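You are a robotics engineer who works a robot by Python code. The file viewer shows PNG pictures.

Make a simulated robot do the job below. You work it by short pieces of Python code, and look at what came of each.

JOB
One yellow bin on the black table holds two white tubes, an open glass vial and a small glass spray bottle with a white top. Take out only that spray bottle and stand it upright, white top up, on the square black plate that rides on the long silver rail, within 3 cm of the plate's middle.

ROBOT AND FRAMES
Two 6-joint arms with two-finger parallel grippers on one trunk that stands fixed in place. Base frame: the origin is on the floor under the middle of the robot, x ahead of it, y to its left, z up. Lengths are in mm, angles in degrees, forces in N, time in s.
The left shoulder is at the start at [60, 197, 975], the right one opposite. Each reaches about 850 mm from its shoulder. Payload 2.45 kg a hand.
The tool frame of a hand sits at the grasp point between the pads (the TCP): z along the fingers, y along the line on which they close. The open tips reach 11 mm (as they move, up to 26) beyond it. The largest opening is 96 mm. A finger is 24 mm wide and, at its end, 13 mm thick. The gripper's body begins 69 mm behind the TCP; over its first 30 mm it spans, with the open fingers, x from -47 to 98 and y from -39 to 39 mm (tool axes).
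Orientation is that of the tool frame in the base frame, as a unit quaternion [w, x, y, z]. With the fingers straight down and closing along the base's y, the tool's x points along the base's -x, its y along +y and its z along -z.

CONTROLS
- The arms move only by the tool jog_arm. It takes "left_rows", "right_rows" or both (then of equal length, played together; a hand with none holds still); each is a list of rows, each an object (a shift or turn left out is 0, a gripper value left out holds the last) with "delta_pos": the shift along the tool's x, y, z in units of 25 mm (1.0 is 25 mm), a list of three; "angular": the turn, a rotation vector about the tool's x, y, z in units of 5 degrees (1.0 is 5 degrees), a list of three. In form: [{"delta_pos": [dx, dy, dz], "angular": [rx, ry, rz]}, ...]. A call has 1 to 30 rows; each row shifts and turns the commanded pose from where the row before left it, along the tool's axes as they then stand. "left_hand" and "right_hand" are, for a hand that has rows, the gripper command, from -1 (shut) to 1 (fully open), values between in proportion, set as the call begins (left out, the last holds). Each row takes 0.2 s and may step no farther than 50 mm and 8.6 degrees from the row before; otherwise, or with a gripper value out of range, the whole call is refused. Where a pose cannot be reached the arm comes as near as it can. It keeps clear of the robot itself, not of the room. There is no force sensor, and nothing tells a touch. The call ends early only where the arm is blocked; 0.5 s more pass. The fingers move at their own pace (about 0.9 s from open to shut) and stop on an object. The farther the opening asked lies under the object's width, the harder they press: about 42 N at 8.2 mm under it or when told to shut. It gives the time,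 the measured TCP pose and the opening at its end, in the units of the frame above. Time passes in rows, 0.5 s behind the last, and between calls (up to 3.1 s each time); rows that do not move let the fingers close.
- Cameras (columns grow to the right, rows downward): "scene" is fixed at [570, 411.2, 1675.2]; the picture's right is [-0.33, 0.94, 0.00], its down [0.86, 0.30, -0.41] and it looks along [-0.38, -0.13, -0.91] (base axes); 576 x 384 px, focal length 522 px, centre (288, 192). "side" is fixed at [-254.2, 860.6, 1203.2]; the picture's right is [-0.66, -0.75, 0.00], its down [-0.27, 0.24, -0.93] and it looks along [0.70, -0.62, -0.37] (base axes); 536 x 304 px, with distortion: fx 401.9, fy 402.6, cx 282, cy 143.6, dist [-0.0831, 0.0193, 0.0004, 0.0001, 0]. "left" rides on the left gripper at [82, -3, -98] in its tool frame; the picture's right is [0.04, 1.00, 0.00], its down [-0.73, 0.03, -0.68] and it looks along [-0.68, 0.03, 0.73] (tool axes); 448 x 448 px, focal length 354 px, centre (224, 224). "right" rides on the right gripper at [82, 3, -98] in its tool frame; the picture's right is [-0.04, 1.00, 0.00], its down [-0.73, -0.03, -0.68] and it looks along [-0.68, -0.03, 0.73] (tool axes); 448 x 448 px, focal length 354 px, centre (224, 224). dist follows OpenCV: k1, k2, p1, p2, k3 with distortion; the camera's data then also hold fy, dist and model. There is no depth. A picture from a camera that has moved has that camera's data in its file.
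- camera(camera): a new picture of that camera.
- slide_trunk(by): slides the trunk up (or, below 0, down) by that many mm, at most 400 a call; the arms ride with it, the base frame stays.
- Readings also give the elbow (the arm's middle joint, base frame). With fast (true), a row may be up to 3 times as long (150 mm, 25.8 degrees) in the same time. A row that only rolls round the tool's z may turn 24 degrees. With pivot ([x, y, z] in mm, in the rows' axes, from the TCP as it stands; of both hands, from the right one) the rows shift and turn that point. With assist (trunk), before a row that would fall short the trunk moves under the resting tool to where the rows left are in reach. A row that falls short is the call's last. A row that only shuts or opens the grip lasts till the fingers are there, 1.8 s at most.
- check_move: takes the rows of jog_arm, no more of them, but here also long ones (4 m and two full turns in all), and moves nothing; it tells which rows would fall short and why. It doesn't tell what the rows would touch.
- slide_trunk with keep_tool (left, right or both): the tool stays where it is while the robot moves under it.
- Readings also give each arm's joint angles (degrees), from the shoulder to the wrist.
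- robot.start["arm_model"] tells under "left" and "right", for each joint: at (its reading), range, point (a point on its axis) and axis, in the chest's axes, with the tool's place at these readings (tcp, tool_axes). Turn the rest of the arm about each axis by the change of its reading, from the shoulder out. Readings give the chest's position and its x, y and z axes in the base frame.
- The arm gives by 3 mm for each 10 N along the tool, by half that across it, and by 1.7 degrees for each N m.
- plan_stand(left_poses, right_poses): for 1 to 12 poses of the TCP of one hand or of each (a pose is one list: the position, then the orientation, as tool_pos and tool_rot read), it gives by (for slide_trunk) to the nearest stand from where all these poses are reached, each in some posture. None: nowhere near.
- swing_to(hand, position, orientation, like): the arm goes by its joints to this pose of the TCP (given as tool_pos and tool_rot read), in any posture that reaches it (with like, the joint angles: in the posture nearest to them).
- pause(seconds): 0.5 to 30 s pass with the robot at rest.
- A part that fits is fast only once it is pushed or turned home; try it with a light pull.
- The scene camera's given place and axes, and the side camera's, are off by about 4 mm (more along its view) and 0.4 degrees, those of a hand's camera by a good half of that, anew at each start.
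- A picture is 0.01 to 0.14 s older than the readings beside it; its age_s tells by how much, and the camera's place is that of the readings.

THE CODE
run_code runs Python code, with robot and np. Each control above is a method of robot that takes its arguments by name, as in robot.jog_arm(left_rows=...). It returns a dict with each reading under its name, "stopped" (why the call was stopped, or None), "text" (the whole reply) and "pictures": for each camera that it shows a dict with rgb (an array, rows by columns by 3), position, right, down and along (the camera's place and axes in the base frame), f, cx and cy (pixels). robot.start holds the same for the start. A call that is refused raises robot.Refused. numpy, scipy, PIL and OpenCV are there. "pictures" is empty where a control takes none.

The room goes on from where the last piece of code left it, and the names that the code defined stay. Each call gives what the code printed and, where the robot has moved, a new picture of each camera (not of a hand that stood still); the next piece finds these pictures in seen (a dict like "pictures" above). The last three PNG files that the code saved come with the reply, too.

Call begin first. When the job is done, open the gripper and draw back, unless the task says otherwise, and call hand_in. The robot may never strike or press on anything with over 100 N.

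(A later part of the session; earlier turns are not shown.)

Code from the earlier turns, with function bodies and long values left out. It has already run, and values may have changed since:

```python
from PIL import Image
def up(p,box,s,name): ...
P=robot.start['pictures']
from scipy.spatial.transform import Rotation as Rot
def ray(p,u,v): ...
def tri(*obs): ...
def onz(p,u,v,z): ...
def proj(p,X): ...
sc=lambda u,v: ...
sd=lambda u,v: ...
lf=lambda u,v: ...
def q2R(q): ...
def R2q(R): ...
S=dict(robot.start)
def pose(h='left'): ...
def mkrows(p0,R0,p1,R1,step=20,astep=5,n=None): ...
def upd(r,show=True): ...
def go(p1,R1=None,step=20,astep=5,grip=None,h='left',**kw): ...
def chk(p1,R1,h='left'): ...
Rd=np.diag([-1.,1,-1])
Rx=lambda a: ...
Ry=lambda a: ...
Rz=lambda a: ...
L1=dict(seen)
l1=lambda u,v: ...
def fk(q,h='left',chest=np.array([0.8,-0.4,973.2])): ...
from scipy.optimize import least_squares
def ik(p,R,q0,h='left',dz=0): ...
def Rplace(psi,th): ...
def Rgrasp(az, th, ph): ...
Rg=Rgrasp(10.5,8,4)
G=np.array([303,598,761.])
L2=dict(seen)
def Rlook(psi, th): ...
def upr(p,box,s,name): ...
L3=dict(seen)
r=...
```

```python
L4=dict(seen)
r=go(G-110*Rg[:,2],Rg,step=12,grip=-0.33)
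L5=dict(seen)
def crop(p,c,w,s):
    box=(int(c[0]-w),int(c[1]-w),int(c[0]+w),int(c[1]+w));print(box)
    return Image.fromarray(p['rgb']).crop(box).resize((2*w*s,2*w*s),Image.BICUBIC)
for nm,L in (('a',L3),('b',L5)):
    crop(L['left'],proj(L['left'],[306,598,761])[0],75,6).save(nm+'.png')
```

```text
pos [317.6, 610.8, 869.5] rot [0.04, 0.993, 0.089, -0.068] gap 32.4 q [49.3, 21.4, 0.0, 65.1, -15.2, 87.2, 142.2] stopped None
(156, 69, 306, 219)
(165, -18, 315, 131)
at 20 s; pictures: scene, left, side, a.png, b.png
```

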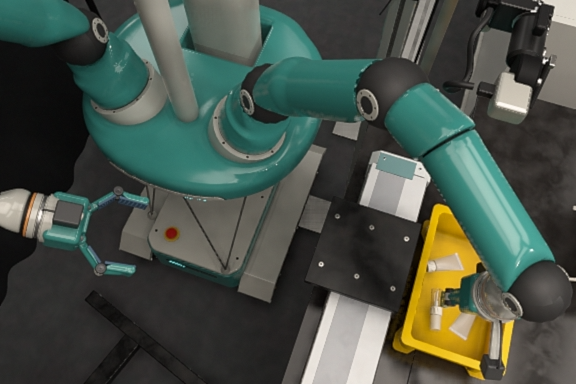

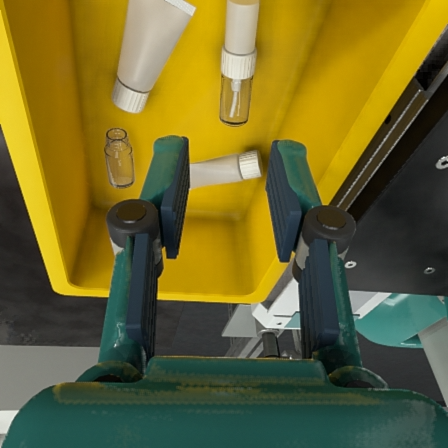

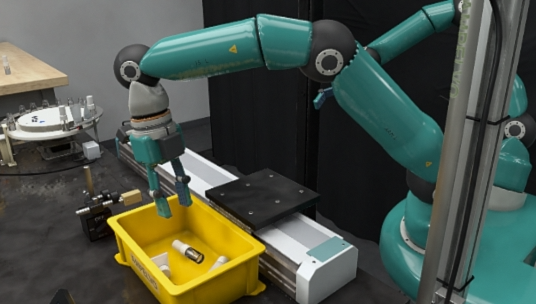

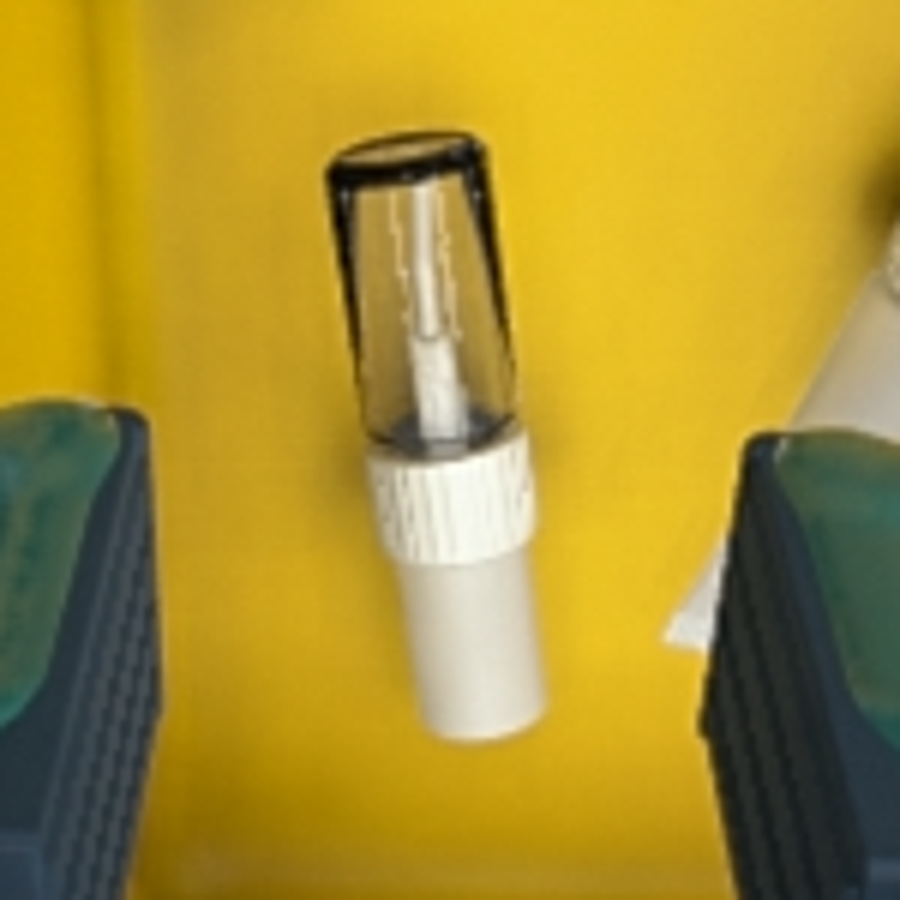

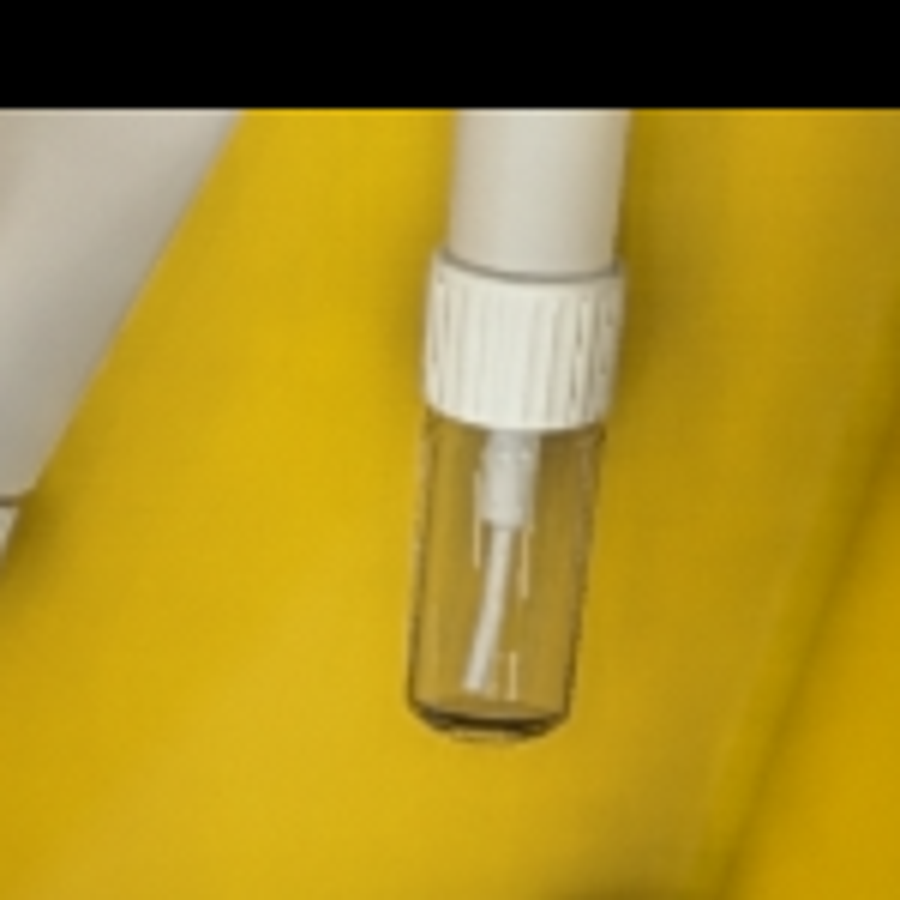

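```python
a=lambda u,v:(L3['left'],156+u/6,69+v/6)
b=lambda u,v:(L5['left'],165+u/6,-18+v/6)
B0,e=tri(a(406,155),b(490,706));print('base',B0,e)
C0,e=tri(a(447,440),b(516,400));print('collar lo',C0,e)
C1,e=tri(a(460,533),b(532,254));print('collar hi',C1,e)
print('top',*tri(a(485,712),l1(358,738)), onz(*a(485,712),C1[2]))
print('collar dia',np.linalg.norm(onz(*b(425,320),C0[2])-onz(*b(620,335),C0[2])),'glass',np.linalg.norm(onz(*b(413,600),C0[2])-onz(*b(585,615),C0[2])))
d=C1-B0;print('az',np.degrees(np.arctan2(d[1],d[0])),'el',np.degrees(np.arcsin(d[2]/np.linalg.norm(d))))
# tube corner, from several views
print('tube corner',*tri(a(665,641),(L5['left'],192,15),l1(432,707)))
print('tubeB',*tri(l1(467,331),(L4['left'],182,150),(L3['left'],288,8)))
p,R=pose()
def tool_ray(pic,u,v,x):
    o,d=ray(pic,u,v);o=R.T@(o-p);d=R.T@d;return o+d*(x-o[0])/d[0]
for n,u,v,x in [('tipL',187,138,12),('tipR',273,140,12),('tipLo',154,140,12),('tipRo',306,146,12),('knL',107,225,14),('knR',357,228,14)]:print(n,tool_ray(L5['left'],u,v,x))
print('bottle in tool',R.T@(B0-p),R.T@(C0-p),R.T@(C1-p))
up(L5['left'],(100,110,370,290),4,'a.png')
```

```text
base [275.54 588.44 750.01] [3.06 3.06]
collar lo [308.82 594.62 751.26] [2.91 2.91]
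collar hi [321.97 596.66 748.9 ] [3.05 3.05]
top [344.23 604.6  752.21] [0.87 0.87] [346.54 604.06 748.9 ]
collar dia 20.32797780247213 glass 19.553631995066933
az 10.03852367994347 el -1.342512782667136
tube corner [324.52 627.01 770.11] [2.82 3.79 1.06]
tubeB [222.76 628.13 746.44] [3.01 4.3  1.32]
tipL [ 12.    -5.2  -56.56]
tipR [ 12.    13.54 -54.09]
tipLo [ 12.   -11.84 -59.02]
tipRo [ 12.    20.54 -56.25]
knL [ 14.    -9.94 -93.42]
knR [ 14.    22.77 -89.67]
bottle in tool [-27.85   6.23 125.43] [  5.48   6.31 119.37] [ 18.97   6.55 119.83]
at 20 s; pictures: a.png
```

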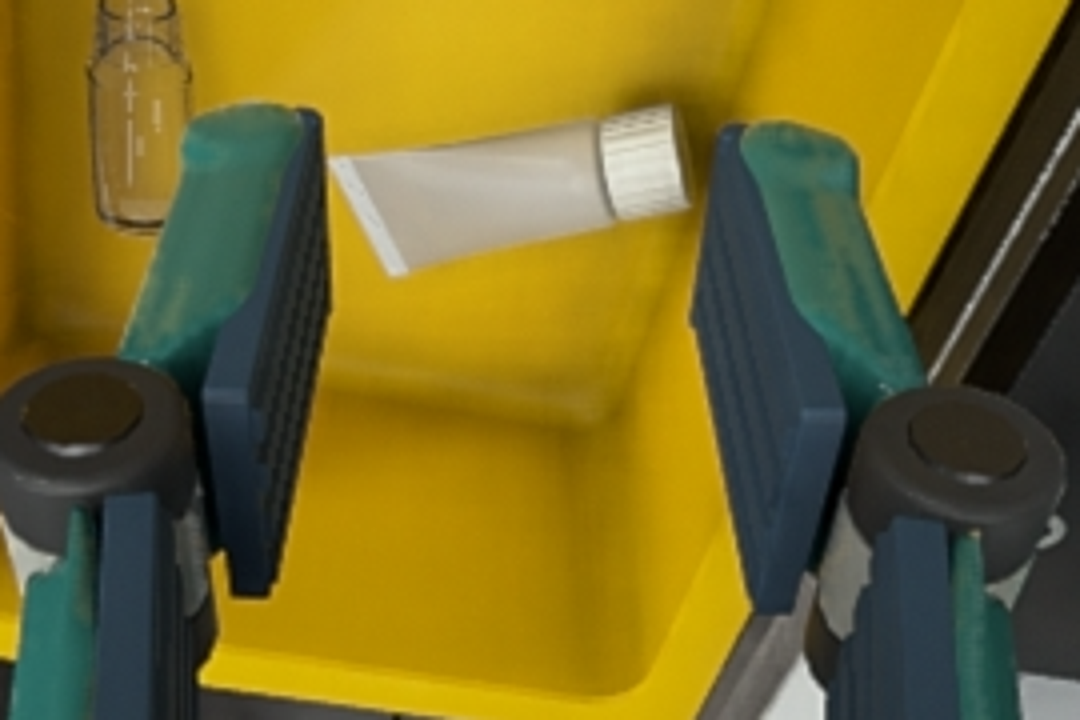

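```python
L5=dict(seen)
views={'sc':P['scene'],'sd':P['side'],'l0':P['left'],'l1':L1['left'],'l2':L2['left'],'l3':L3['left'],'l4':L4['left'],'l5':L5['left']}
pts0=dict(s1=[321.3,384.4,838.5],s2=[321.3,444.8,838.5],s3=[321.5,505.4,838.5],s4=[231.6,382.9,838],s5=[232.4,443.6,838.5],s6=[232.5,505,838.5])
obs=[]
for vn,pic in views.items():
    g=pic['rgb'].astype(float).min(axis=2)
    for n,X in pts0.items():
        u,v=proj(pic,np.array(X,float))[0]
        w=10 if vn[0]=='l' else 5
        if not(w<u<g.shape[1]-3 and w<v<g.shape[0]-w):continue
        for it in range(2):
            u0,v0=int(round(u))-w,int(round(v))-w
            sub=g[v0:v0+2*w+1,u0:u0+2*w+1]
            m=(sub>(np.median(sub)+sub.max())/2).astype(np.uint8)
            ys,xs=np.nonzero(m)
            if len(xs)<2:break
            u,v=u0+(xs.min()+xs.max())/2+.5,v0+(ys.min()+ys.max())/2+.5
        print(vn,n,round(u,1),round(v,1),len(xs),int(sub.max()),np.array([u,v])-proj(pic,np.array(X,float))[0])
ims=[]
for vn in ('l1','l2','l3','l4','l5'):
    print(vn,views[vn]['position'],views[vn]['age_s'])
up(L5['left'],(90,0,330,200),5,'a.png')
up(L4['left'],(90,0,330,200),5,'b.png')
up(L2['left'],(150,0,390,200),5,'c.png')
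```

```text
sc s1 321.0 264.0 10 205 [-0.95  0.67]
sc s2 356.5 276.5 18 202 [-0.6   1.46]
sc s3 392.5 288.5 19 226 [-0.51  1.38]
sc s4 338.0 216.5 9 192 [1.13 1.08]
sc s5 372.0 227.5 14 162 [1.14 0.9 ]
sc s6 406.5 239.0 15 217 [0.53 1.14]
sd s1 271.5 176.0 6 122 [ 1.53 -0.09]
sd s2 248.0 185.0 7 101 [ 1.53 -0.02]
sd s3 222.5 194.5 3 124 [ 1.92 -0.27]
sd s4 301.0 191.5 8 119 [ 0.28 -0.08]
sd s5 277.0 201.5 8 126 [ 0.62 -0.22]
sd s6 250.5 213.5 3 171 [1.09 0.08]
l0 s1 198.0 52.5 51 247 [4.01 0.71]
l0 s2 266.0 55.5 53 247 [3.46 0.86]
l0 s3 334.0 58.5 52 249 [3.43 0.8 ]
l1 s3 81.5 265.5 63 244 [ 8.13 -3.66]
l1 s6 63.5 133.5 105 251 [10.1  -1.53]
l2 s3 88.0 193.0 77 208 [10.05 -2.38]
l2 s6 52.5 31.5 142 199 [12.52  2.38]
l3 s3 70.5 214.0 78 224 [ 8.09 -2.57]
l3 s6 24.5 35.5 165 211 [10.72  1.45]
l4 s5 443.5 257.5 21 166 [ 1.04 -7.99]
l4 s6 356.5 252.0 57 136 [-0.6   0.89]
l5 s3 442.5 163.0 63 221 [ -1.34 -13.08]
l5 s5 429.0 269.0 7 212 [ -1.63 -11.37]
l5 s6 350.5 264.5 44 224 [ -0.38 -10.35]
l1 [ 197.3  599.  1049.6] 0.044
l2 [ 214.7  594.  1027. ] 0.027
l3 [ 214.9  593.9 1002.4] 0.016
l4 [374.8 623.7 992.3] 0.027
l5 [408.6 637.7 952.7] 0.042
at 20 s; pictures: a.png, b.png, c.png
```

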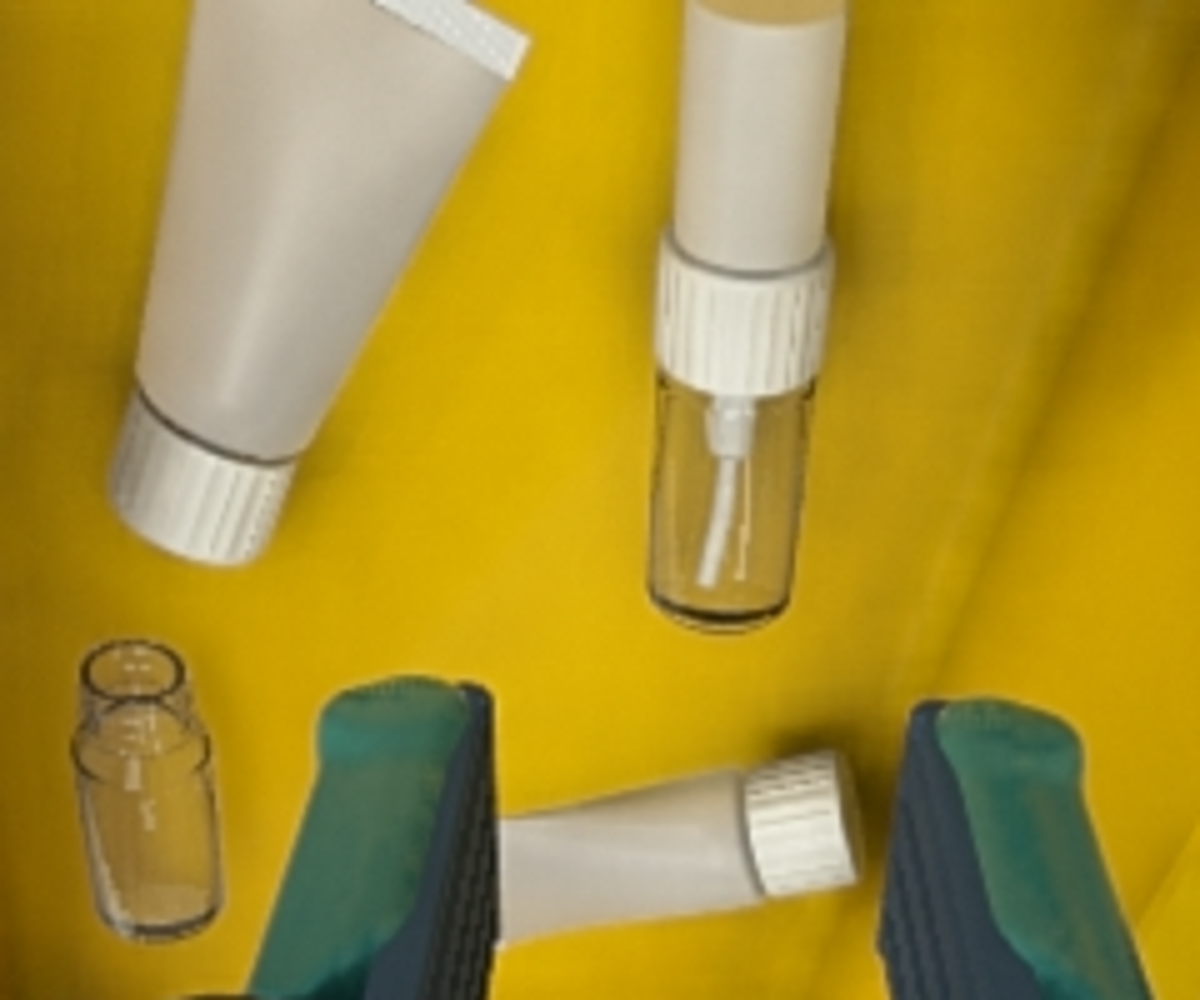

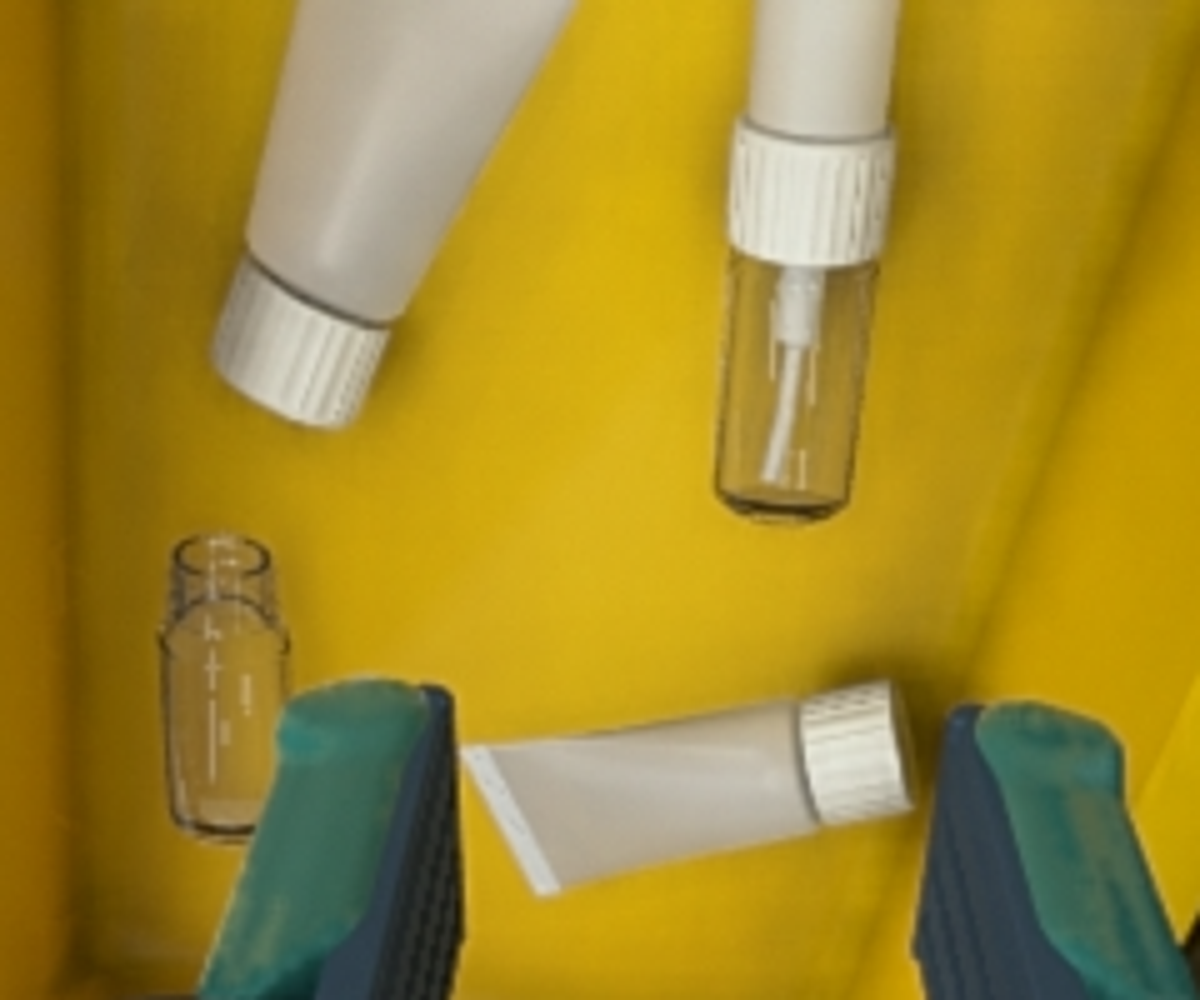

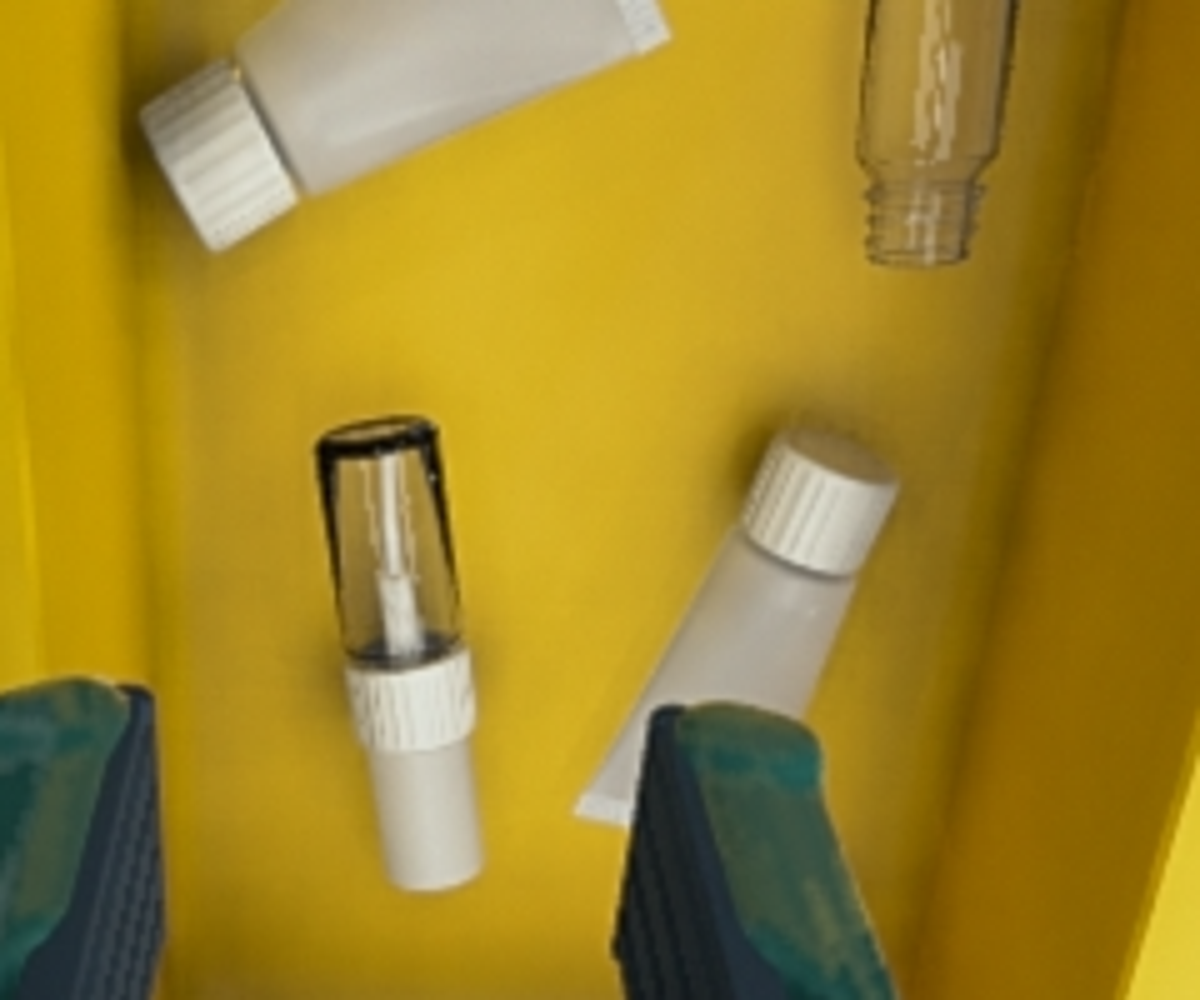

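```python
O=[('sc','s1',321,264),('sc','s2',356.5,276.2),('sc','s3',392.7,288.5),('sc','s4',337.4,216.2),('sc','s5',371.7,227.4),('sc','s6',406.4,238.9),
('sd','s1',271.4,175.9),('sd','s2',248,184.9),('sd','s3',222.4,194.4),('sd','s4',301.1,191.5),('sd','s5',277.1,201.4),('sd','s6',250.9,212.8),
('l0','s1',198,52.5),('l0','s2',266,55.5),('l0','s3',334,58.5),('l1','s3',81.8,265.5),('l1','s6',63.5,133.3),('l2','s3',88,193),('l2','s6',53.5,31.5),('l3','s3',70.5,214),('l3','s6',25.5,35.5),
('l4','s5',443.5,257.5),('l5','s3',442.5,163),('l5','s5',429,270),('l5','s6',350.5,264.5)]
f5=lambda v,n,u,w,u0=90:(v,n,u0+u/5,w/5)
O+=[f5('l5','tc',530,38),f5('l2','tc',574,812,150),('l3','tc',156+665/6,69+641/6),('l1','tc',100+432/3,707/3),('sc','tc',290+637/4,160+675/4),('sd','tc',60+430/4,120+528/4),
f5('l4','tb',459,748),f5('l2','tb',671,38,150),('l1','tb',100+467/3,331/3),('sc','tb',290+696/4,160+438/4),
f5('l4','ta',540,898),('l1','ta',100+406/3,213/3),('sc','ta',290+667/4,160+372/4),
f5('l5','base',718,590),f5('l4','base',782,490),f5('l2','base',377,438,150),('l3','base',156+406/6,69+155/6),('l1','base',100+322/3,517/3),('sc','base',290+589/4,160+513/4),('sd','base',60+563/4,120+555/4),
f5('l5','c1',746,236),f5('l4','c1',815,117),f5('l2','c1',415,722,150),('l3','c1',156+460/6,69+533/6),
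f5('l5','c0',738,357),f5('l4','c0',805,238),f5('l2','c0',407,650,150),('l3','c0',156+447/6,69+440/6),
f5('l5','top',765,-8),f5('l2','top',434,865,150),('l3','top',156+485/6,69+712/6),('sc','top',290+583/4,160+680/4),('sd','top',60+457/4,120+490/4),
f5('l5','vial',133,670),f5('l4','vial',221,555),f5('l2','vial',916,262,150)]
names=sorted({o[1] for o in O})
X0=np.array([tri(*[(views[o[0]],o[2],o[3]) for o in O if o[1]==n])[0] for n in names])
def corr(pic,d):
    C=np.c_[pic['right'],pic['down'],pic['along']];C2=C@Rot.from_rotvec(np.radians(d[3:])).as_matrix()
    q=dict(pic);q.update(position=pic['position']+C@d[:3],right=C2[:,0],down=C2[:,1],along=C2[:,2]);return q
vl=list(views)
def res(x,pr=False):
    X=x[:3*len(names)].reshape(-1,3);D=x[3*len(names):].reshape(-1,6)
    V={v:corr(views[v],D[0] if v=='sc' else D[1] if v=='sd' else D[2]+D[3+i-2]) for i,v in enumerate(vl)}
    r=[]
    for v,n,u,w in O:
        e=proj(V[v],X[names.index(n)])[0]-[u,w];r+=list(e/(0.5 if n[0]=='s' else 1.0))
        if pr and np.abs(e).max()>1.2:print(v,n,e)
    r+=list(D[0]/[4,4,6,.4,.4,.4])+list(D[1]/[4,4,6,.4,.4,.4])+list(D[2]/[2.3,2.3,3.5,.25,.25,.25])+list((D[3:]/[.4,.4,.4,.08,.08,.08]).ravel())
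    return np.array(r)
s=least_squares(res,np.r_[X0.ravel(),np.zeros(6*9)],loss='soft_l1');res(s.x,True)
cov=np.linalg.inv(s.jac.T@s.jac);sg=np.sqrt(np.diag(cov))
XX=dict(zip(names,s.x[:3*len(names)].reshape(-1,3)));D=s.x[3*len(names):].reshape(-1,6)
for i,n in enumerate(names):print(n,XX[n],sg[3*i:3*i+3])
print(D[:3])
pic=corr(L5['left'],D[2]);p,R=pose()
for n,u,v,x in [('tipL',90+490/5,688/5,12),('tipR',90+912/5,705/5,12),('tipLo',154,143,12),('tipRo',306,148,12),('knL',107,222,14),('knR',357,228,14),('tipL-',90+497/5,945/5,-12),('tipR-',90+878/5,945/5,-12)]:print(n,tool_ray(pic,u,v,x))
for n in ('base','c0','c1','top'):print(n,R.T@(XX[n]-p))
```

```text
sd top [1.41 1.31]
base [276.19 589.63 754.2 ] [0.6  0.54 3.02]
c0 [308.74 595.45 755.11] [0.6  0.59 3.08]
c1 [321.67 597.58 752.79] [0.61 0.61 3.13]
s1 [324.37 383.93 835.69] [0.94 0.95 2.99]
s2 [324.53 445.05 835.26] [0.78 0.81 2.87]
s3 [324.29 506.49 836.17] [0.54 0.66 2.57]
s4 [234.25 384.34 835.44] [1.24 1.32 2.95]
s5 [234.68 445.12 835.85] [0.89 0.98 2.7 ]
s6 [234.67 505.83 835.96] [0.69 0.68 2.65]
ta [195.52 609.83 747.94] [1.14 0.75 3.62]
tb [224.17 627.47 752.45] [0.83 0.65 3.41]
tc [336.31 624.98 751.84] [0.62 0.63 3.04]
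top [346.35 602.25 754.62] [0.63 0.68 3.07]
vial [249.75 664.93 754.95] [0.86 0.73 3.09]
[[ 1.41  0.77  2.81 -0.13 -0.12 -0.2 ]
 [-1.41  0.6  -8.27 -0.04 -0.23 -0.22]
 [-0.68  1.84 -2.53 -0.22 -0.34 -0.27]]
tipL [ 12.   -16.88  24.2 ]
tipR [12.   16.02 24.08]
tipLo [ 12.  -29.3  19.2]
tipRo [12.   28.51 19.77]
knL [ 14.   -35.12 -27.26]
knR [ 14.    35.09 -26.34]
tipL- [-12.   -16.88  22.87]
tipR- [-12.    16.29  24.79]
base [-27.61   5.46 121.1 ]
c0 [  4.99   5.74 115.51]
c1 [ 18.29   5.85 115.95]
top [ 42.89   5.89 110.56]
at 20 s; pictures: none, as the robot has not moved
```

```python
DL=D[2].copy()
Rg=Rgrasp(10.2,8,2)
G=np.array([310.6,595.8,754.2])
r=go(G-95*Rg[:,2],Rg,step=10)
if not r['stopped']: r=go(G-45*Rg[:,2],Rg,step=8)
print('aim',G-45*Rg[:,2])
```

```text
pos [324.6, 598.3, 844.8] rot [0.026, 0.994, 0.085, -0.069] gap 32.4 q [47.8, 20.3, 0.0, 72.4, -16.8, 80.6, 145.1] stopped None
pos [315.7, 599.3, 799.5] rot [0.021, 0.994, 0.09, -0.066] gap 32.4 q [50.1, 21.3, 0.0, 79.3, -17.3, 71.9, 146.0] stopped None
aim [316.49 598.44 798.73]
at 23 s; pictures: scene, left, side
```

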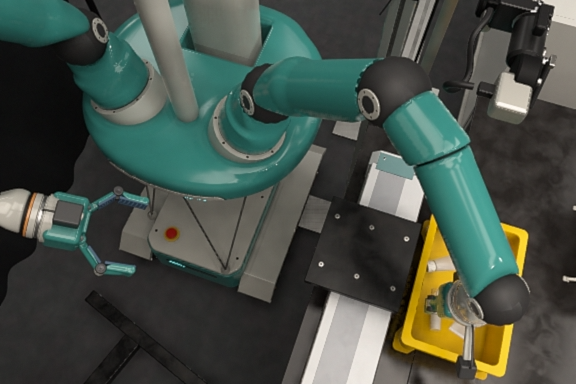

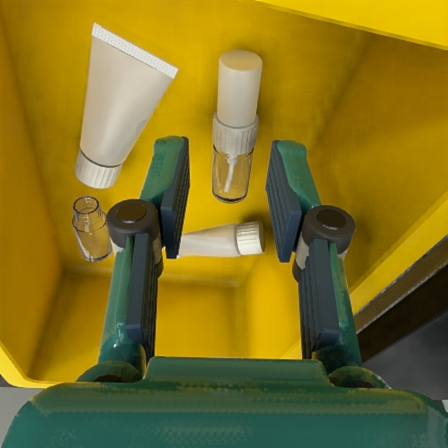

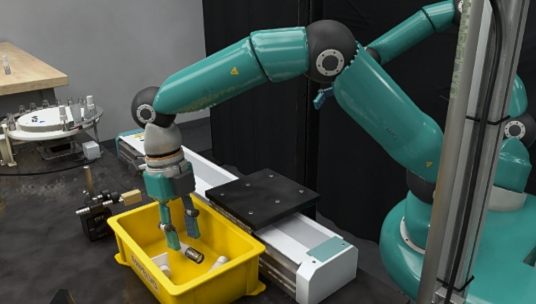

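```python
L6=dict(seen)
from PIL import ImageDraw
def overlay(pic,B,ax,box,s,name):
    im=Image.fromarray(pic['rgb']).crop(box);im=im.resize((im.width*s,im.height*s),Image.BICUBIC);d=ImageDraw.Draw(im)
    e1=np.cross(ax,[0.3,0.5,0.8]);e1/=np.linalg.norm(e1);e2=np.cross(ax,e1)
    for h,rad in ((0,9.6),(33,10.1),(46.3,10.1),(71.3,8.8)):
        t=np.linspace(0,2*np.pi,40)[:,None]
        for u,v in (proj(pic,B+h*ax+rad*(np.cos(t)*e1+np.sin(t)*e2))-box[:2])*s: d.ellipse([u-1,v-1,u+1,v+1],fill='red')
    im.save(name)
ax=XX['top']-XX['base'];ax[2]=0;ax/=np.linalg.norm(ax)
overlay(corr(L6['left'],DL),XX['base'],ax,(150,30,320,220),6,'a.png')
up(L6['side'],(130,150,270,290),6,'b.png')
p,R=pose()
for n in ('base','c0','c1','top'):print(n,R.T@(XX[n]-p))
```

```text
base [-34.12   0.98  50.42]
c0 [-1.48  1.2  45.06]
c1 [11.82  1.38 45.59]
top [36.46  1.32 40.39]
at 23 s; pictures: a.png, b.png
```

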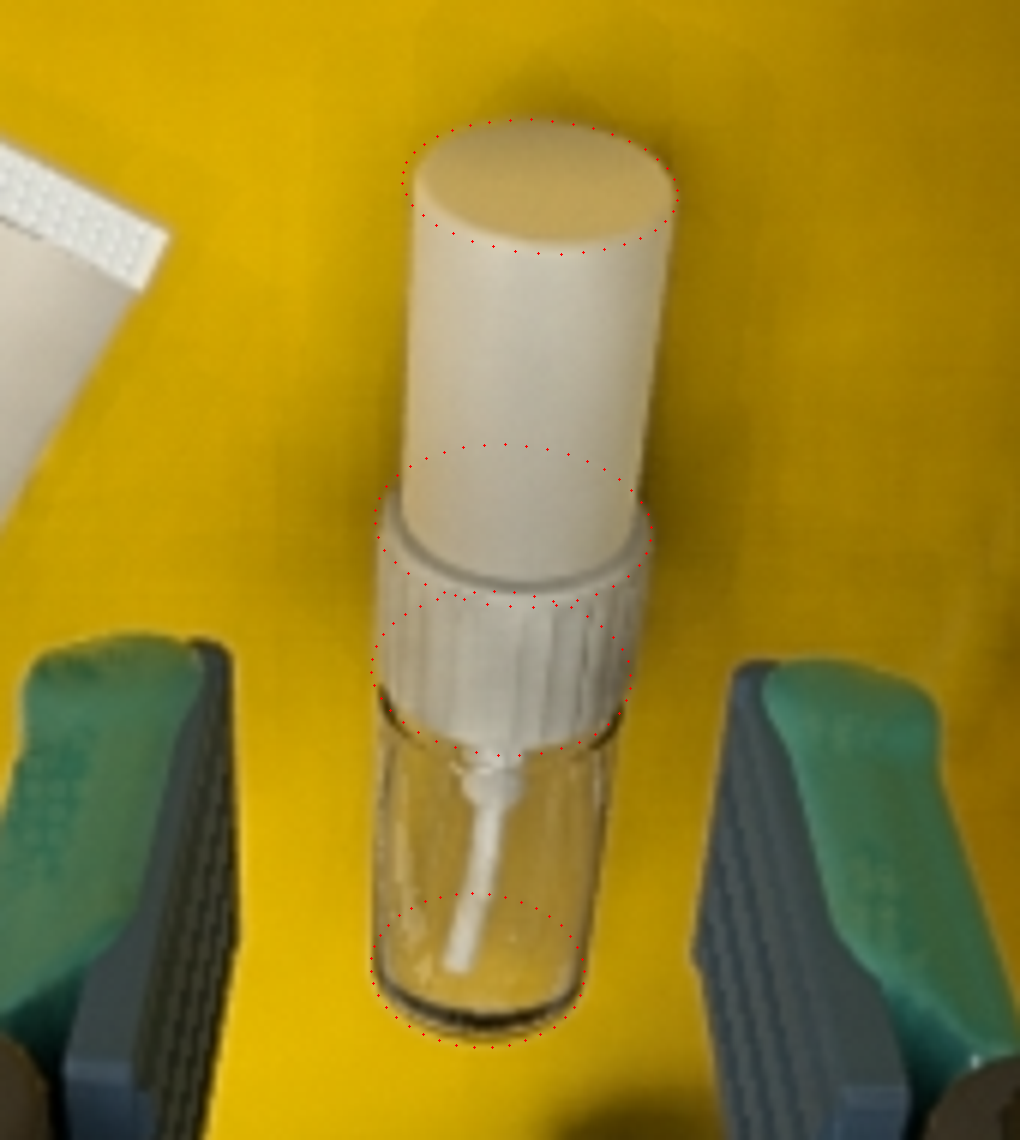

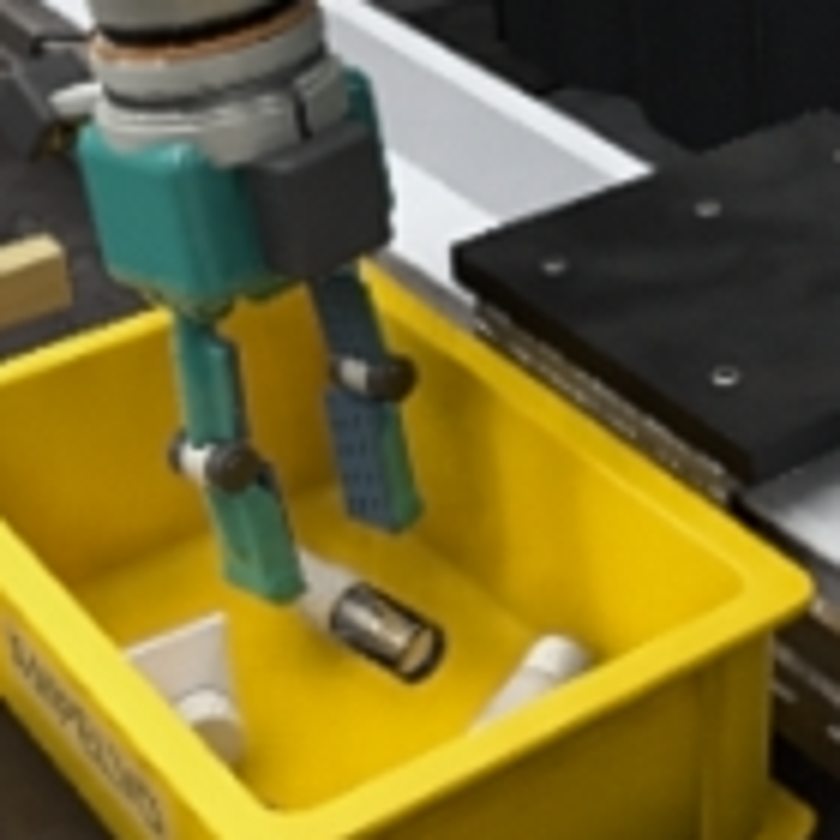

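```python
tgt=G-19*Rg[:,2]
r=go(tgt,Rg,step=4);print('aim',tgt)
r=upd(robot.pause(seconds=0.5))
```

```text
pos [313.0, 597.7, 773.8] rot [0.026, 0.993, 0.091, -0.066] gap 32.4 q [51.0, 22.5, 0.0, 82.2, -17.2, 68.0, 146.1] stopped None
aim [313.09 596.91 773.  ]
pos [313.0, 597.8, 774.0] rot [0.026, 0.993, 0.091, -0.066] gap 32.4 q [51.0, 22.5, 0.0, 82.2, -17.2, 68.0, 146.1] stopped None
at 25 s; pictures: scene, left, side
```

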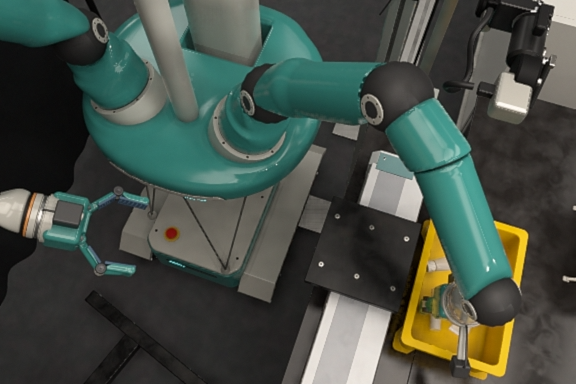

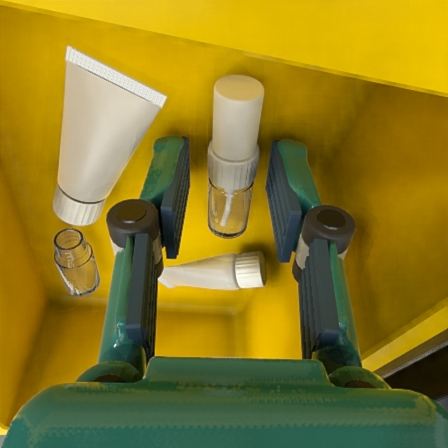

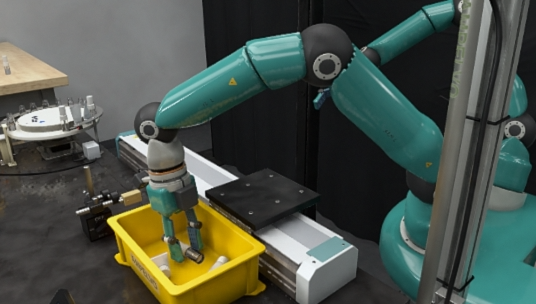

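```python
L7=dict(seen)
p,R=pose()
r=go(p+[0,-0.8,-1.3],R)
r=upd(robot.jog_arm(left_rows=[{}]*5,left_hand=-0.70))
Pg,Rgm=pose()
```

```text
pos [312.8, 595.8, 772.8] rot [0.026, 0.993, 0.091, -0.066] gap 32.4 q [51.1, 22.6, 0.0, 82.5, -17.2, 67.6, 146.2] stopped None
pos [312.9, 595.7, 773.3] rot [0.026, 0.993, 0.088, -0.07] gap 19.5 q [50.9, 22.7, 0.0, 82.2, -17.5, 68.1, 146.1] stopped None
at 27 s; pictures: scene, left, side
```

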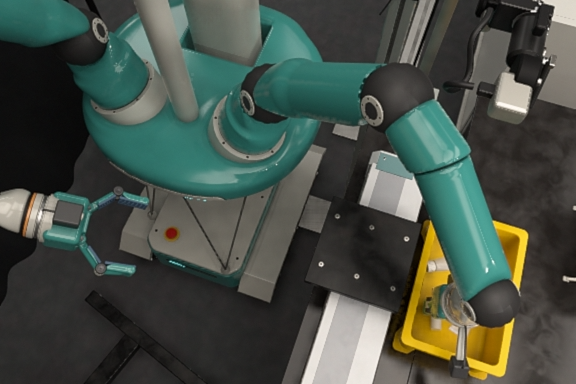

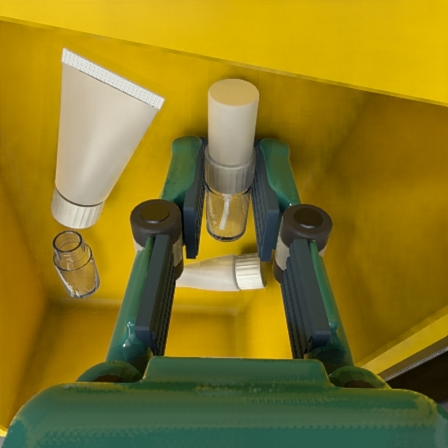

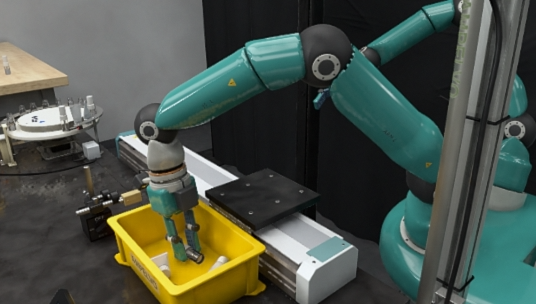

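```python
L8=dict(seen)
r=go(Pg+[0,2,25],Rgm,step=6)
```

```text
pos [313.6, 597.9, 796.8] rot [0.026, 0.993, 0.088, -0.069] gap 19.5 q [50.3, 21.5, 0.0, 79.5, -17.1, 72.0, 145.4] stopped None
at 28 s; pictures: scene, left, side
```

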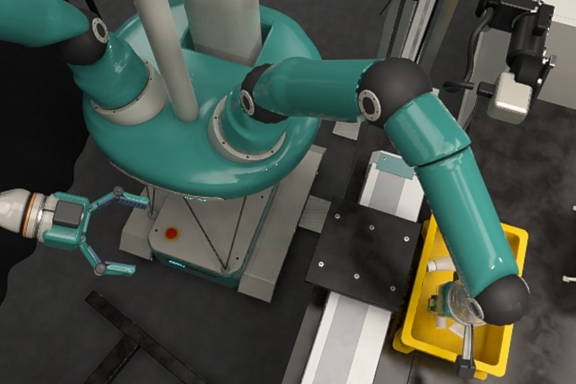

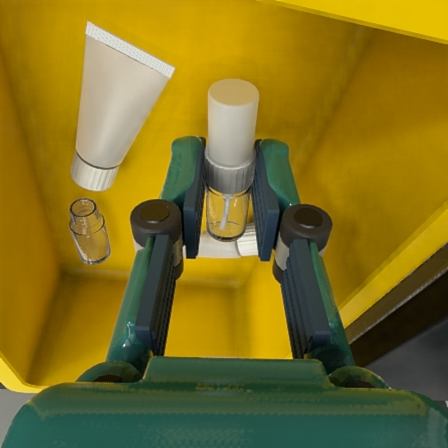

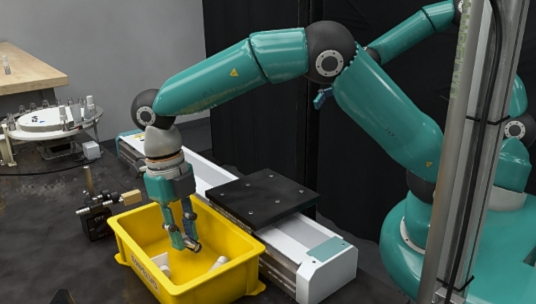

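```python
L9=dict(seen)
Bt=Rgm.T@(XX['base']-Pg);Bt[1]=0
At=Rgm.T@ax;At[1]=0;At/=np.linalg.norm(At)
print('base in tool',Bt,'axis',At,np.degrees(np.arcsin(-At[2])))
r=go([315,606,885],Rgm,step=12)
r=go([371,-60,965],Rd,h='right',step=20,astep=6);print(S['right_tool_pos'])
dz=S['chest position'][2]-973.2
W=[(np.array([315,606,890.]),Rplace(112,89.99)),(np.array([335,520,905.]),Rplace(112,58)),(np.array([295,440,920.]),Rplace(112,8)),(np.array([285,425,873.]),Rplace(112,8))]
q=[50,15,0,75,-15,80,-115]
for (p0,R0),(p1,R1_) in zip(W,W[1:]):
    for t in np.linspace(0,1,5):
        R=R0@Rot.from_rotvec(t*Rot.from_matrix(R0.T@R1_).as_rotvec()).as_matrix()
        q,e=ik(p0+t*(p1-p0),R,q,dz=dz);pts=fk(q)[2]+[0,0,dz];print(q.round(),round(e,1),pts[3].round(),pts[4].round(),pts[5].round())
```

```text
base in tool [-34.08   0.    24.22] axis [ 0.99  0.   -0.14] 8.264097751053061
pos [313.5, 605.9, 883.3] rot [0.026, 0.993, 0.088, -0.07] gap 19.5 q [48.3, 19.1, 0.0, 66.2, -16.6, 87.7, 142.7] stopped None
pos [313.2, 605.4, 885.3] rot [0.026, 0.993, 0.088, -0.07] gap 19.5 q [48.3, 19.1, 0.0, 66.0, -16.6, 87.8, 142.8] stopped None
[371.5, -58.7, 964.4]
[  50.   13.    0.   74.  -13.   77. -117.] 0.0 [ 132.  386. 1141.] [ 190.  464. 1154.] [ 315.  606. 1112.]
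[  43.    9.    0.   84.  -23.   72. -106.] 0.0 [ 123.  363. 1157.] [ 190.  434. 1166.] [ 332.  556. 1113.]
[ 36.   6.   0.  91. -34.  70. -95.] 0.0 [ 115.  347. 1168.] [ 192.  408. 1171.] [ 348.  506. 1110.]
[ 29.   4.   0.  98. -44.  71. -82.] 0.0 [ 112.  337. 1173.] [ 197.  386. 1172.] [ 364.  458. 1104.]
[ 21.   4.   0. 103. -53.  74. -71.] 0.0 [ 116.  331. 1175.] [ 206.  367. 1170.] [ 379.  411. 1093.]
[ 21.   4.   0. 103. -53.  74. -71.] 0.0 [ 116.  331. 1175.] [ 206.  367. 1170.] [ 379.  411. 1093.]
[ 14.   4.   0. 112. -65.  81. -57.] 0.0 [ 120.  325. 1177.] [ 214.  344. 1161.] [ 383.  356. 1067.]
[  9.   7.   0. 119. -73.  90. -45.] 0.0 [ 135.  320. 1176.] [ 229.  325. 1148.] [ 385.  308. 1033.]
[  4.  11.   0. 125. -77. 100. -35.] 0.0 [ 161.  314. 1171.] [ 249.  306. 1129.] [383. 268. 994.]
[  2.  17.   0. 130. -78. 110. -25.] 0.0 [ 194.  307. 1160.] [ 273.  289. 1105.] [377. 237. 951.]
[  2.  17.   0. 130. -78. 110. -25.] 0.0 [ 194.  307. 1160.] [ 273.  289. 1105.] [377. 237. 951.]
[  2.  19.   0. 131. -78. 109. -22.] 0.0 [ 202.  306. 1157.] [ 278.  287. 1098.] [375. 233. 939.]
[  2.  21.   0. 132. -77. 109. -19.] 0.0 [ 211.  305. 1153.] [ 284.  285. 1091.] [372. 229. 927.]
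[  2.  22.   0. 133. -76. 108. -16.] 0.0 [ 220.  304. 1148.] [ 290.  283. 1083.] [370. 225. 916.]
[  2.  24.   0. 134. -75. 107. -14.] 0.0 [ 230.  303. 1143.] [ 296.  281. 1074.] [367. 222. 904.]
at 35 s; pictures: scene, right, left, side
```

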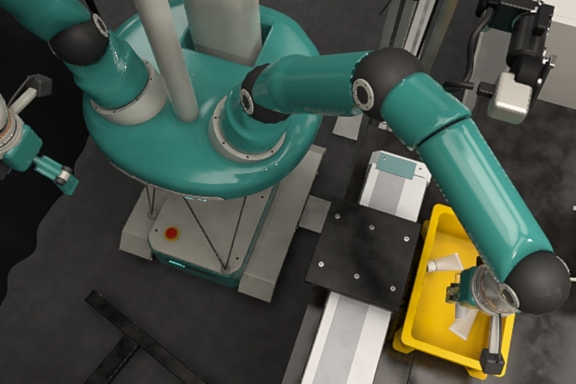

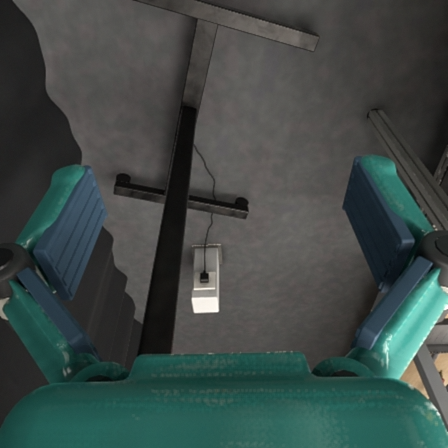

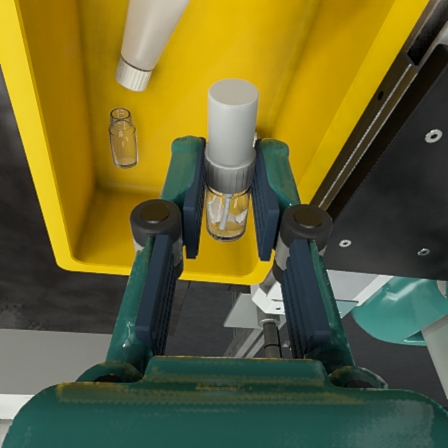

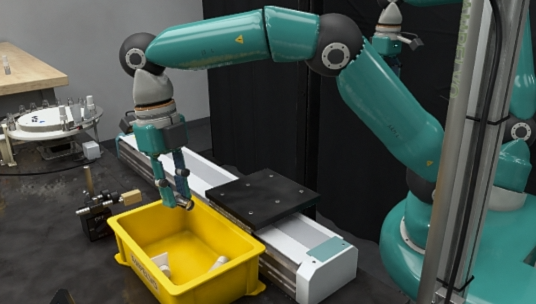

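```python
r=go([313,606,888],Rgrasp(10.2,0,0),astep=3)
if not r['stopped']:
    r=upd(robot.jog_arm(left_rows=[dict(angular=[0,0,258.2/26/5])]*26))
print(pose()[1],S['left_elbow'])
```

```text
pos [314.3, 606.0, 888.2] rot [0.0, 0.996, 0.087, -0.001] gap 19.5 q [50.0, 13.2, 0.0, 74.6, -13.1, 76.9, 141.3] stopped None
pos [314.9, 607.8, 888.6] rot [0.001, 0.56, 0.828, 0.001] gap 19.5 q [50.1, 13.4, 0.0, 74.1, -12.9, 77.2, -116.9] stopped None
[[-0.37  0.93  0.  ]
 [ 0.93  0.37  0.  ]
 [-0.    0.   -1.  ]] [132.4, 387.8, 1143.8]
at 42 s; pictures: scene, left, side
```

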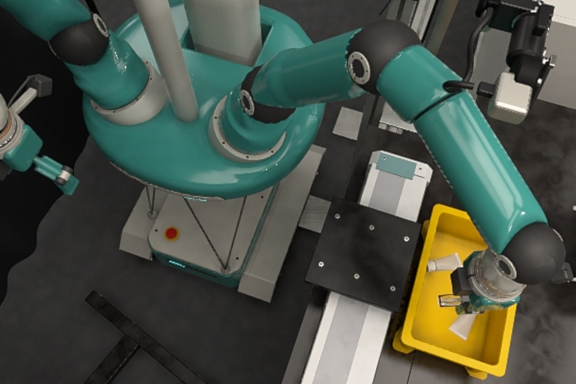

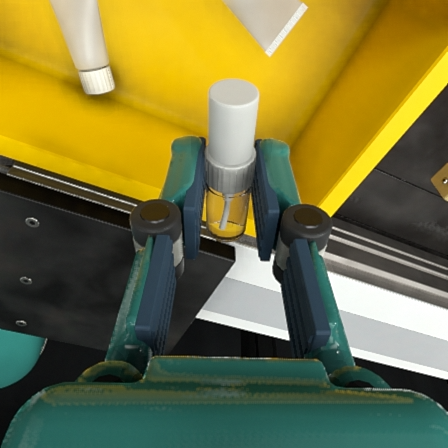

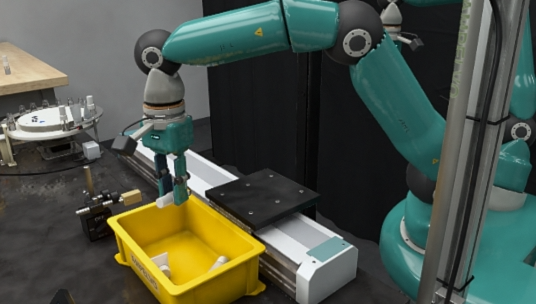

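```python
p,R=pose()
Rp=Rplace(112,8.3)
rows=mkrows(p,R,*W[1],30,8)+mkrows(*W[1],W[2][0],Rp,30,8)+mkrows(W[2][0],Rp,W[3][0],Rp,30,8)
t=robot.check_move(left_rows=rows)['text'];print(t)
if 'every row' in t: r=go(*W[1],step=10,astep=3);print(S['left_elbow'])
```

```text
every row is in reach
pos [332.6, 517.6, 903.9] rot [-0.229, 0.536, 0.798, 0.152] gap 19.5 q [21.3, 3.9, 0.0, 103.5, -53.3, 74.4, -70.6] stopped None
[115.5, 330.3, 1176.2]
at 44 s; pictures: scene, left, side
```

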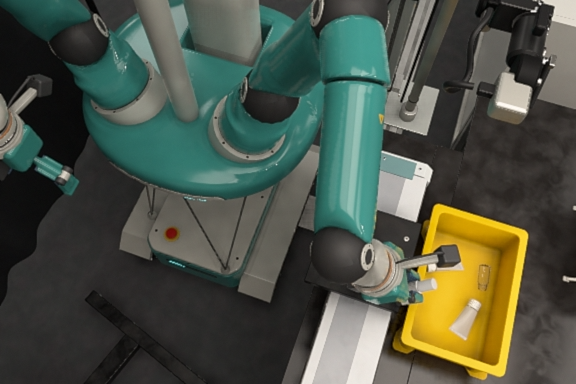

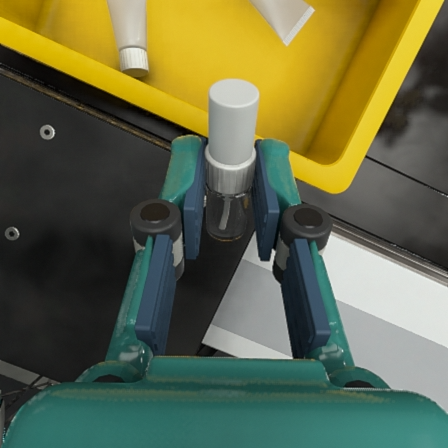

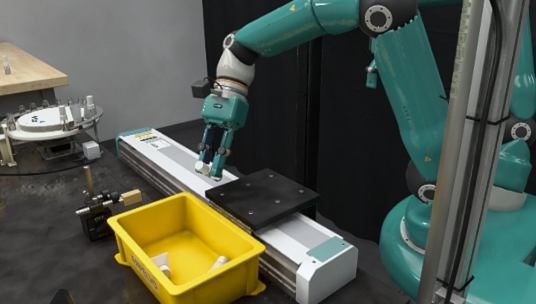

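```python
T=np.array([280.5,442,835.7])
Pp=T-Rp@Bt;print(Pp,Rp@At)
r=go(Pp+[0,0,42],Rp,step=10,astep=3);print(S['left_elbow'])
```

```text
[287.63 424.34 872.92] [-0.  0.  1.]
pos [291.0, 426.5, 915.0] rot [-0.543, 0.421, 0.627, 0.367] gap 19.0 q [-0.4, 17.9, 0.0, 131.6, -75.6, 110.4, -22.2] stopped None
[199.4, 299.6, 1162.4]
at 48 s; pictures: scene, left, side
```

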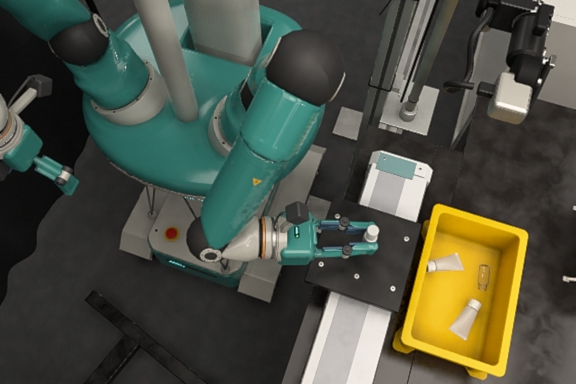

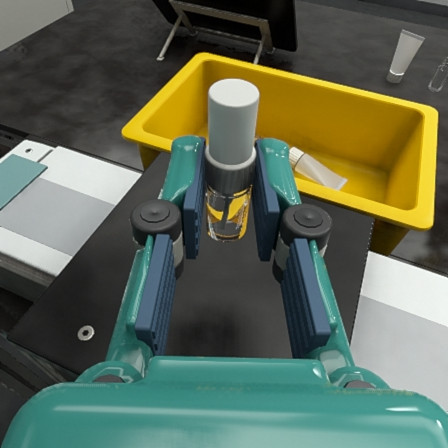

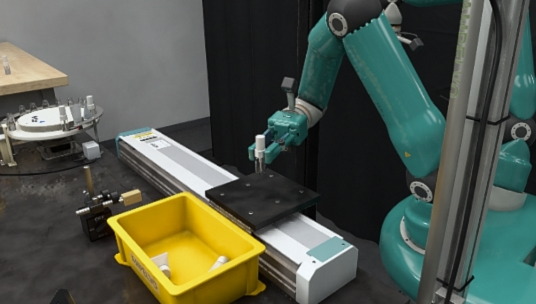

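```python
L10=dict(seen);p,R=pose()
pic=corr(L10['left'],DL)
overlay(pic,p+R@Bt,R@At,(160,60,310,260),5,'a.png')
overlay(corr(L10['side'],D[1]),p+R@Bt,R@At,(220,100,330,220),8,'b.png')
print('s4 predicted',proj(pic,XX['s4']),'seen',(86,333), onz(pic,86,333,835.7))
print('base',p+R@Bt,'axis',R@At*100)
r=go(Pp+[0,0,12],Rp,step=6)
p,R=pose();print('base',p+R@Bt,'axis',R@At*100)
```

```text
s4 predicted [[ 86.  328.3]] seen (86, 333) [235.84 382.27 835.7 ]
base [283.89 444.31 877.85] axis [ -0.17  -0.38 100.  ]
pos [285.2, 423.7, 884.8] rot [-0.541, 0.422, 0.628, 0.367] gap 19.0 q [1.1, 22.0, 0.0, 133.8, -74.8, 108.0, -16.0] stopped None
base [278.23 441.39 847.57] axis [ -0.46  -0.03 100.  ]
at 50 s; pictures: scene, left, side, a.png, b.png
```

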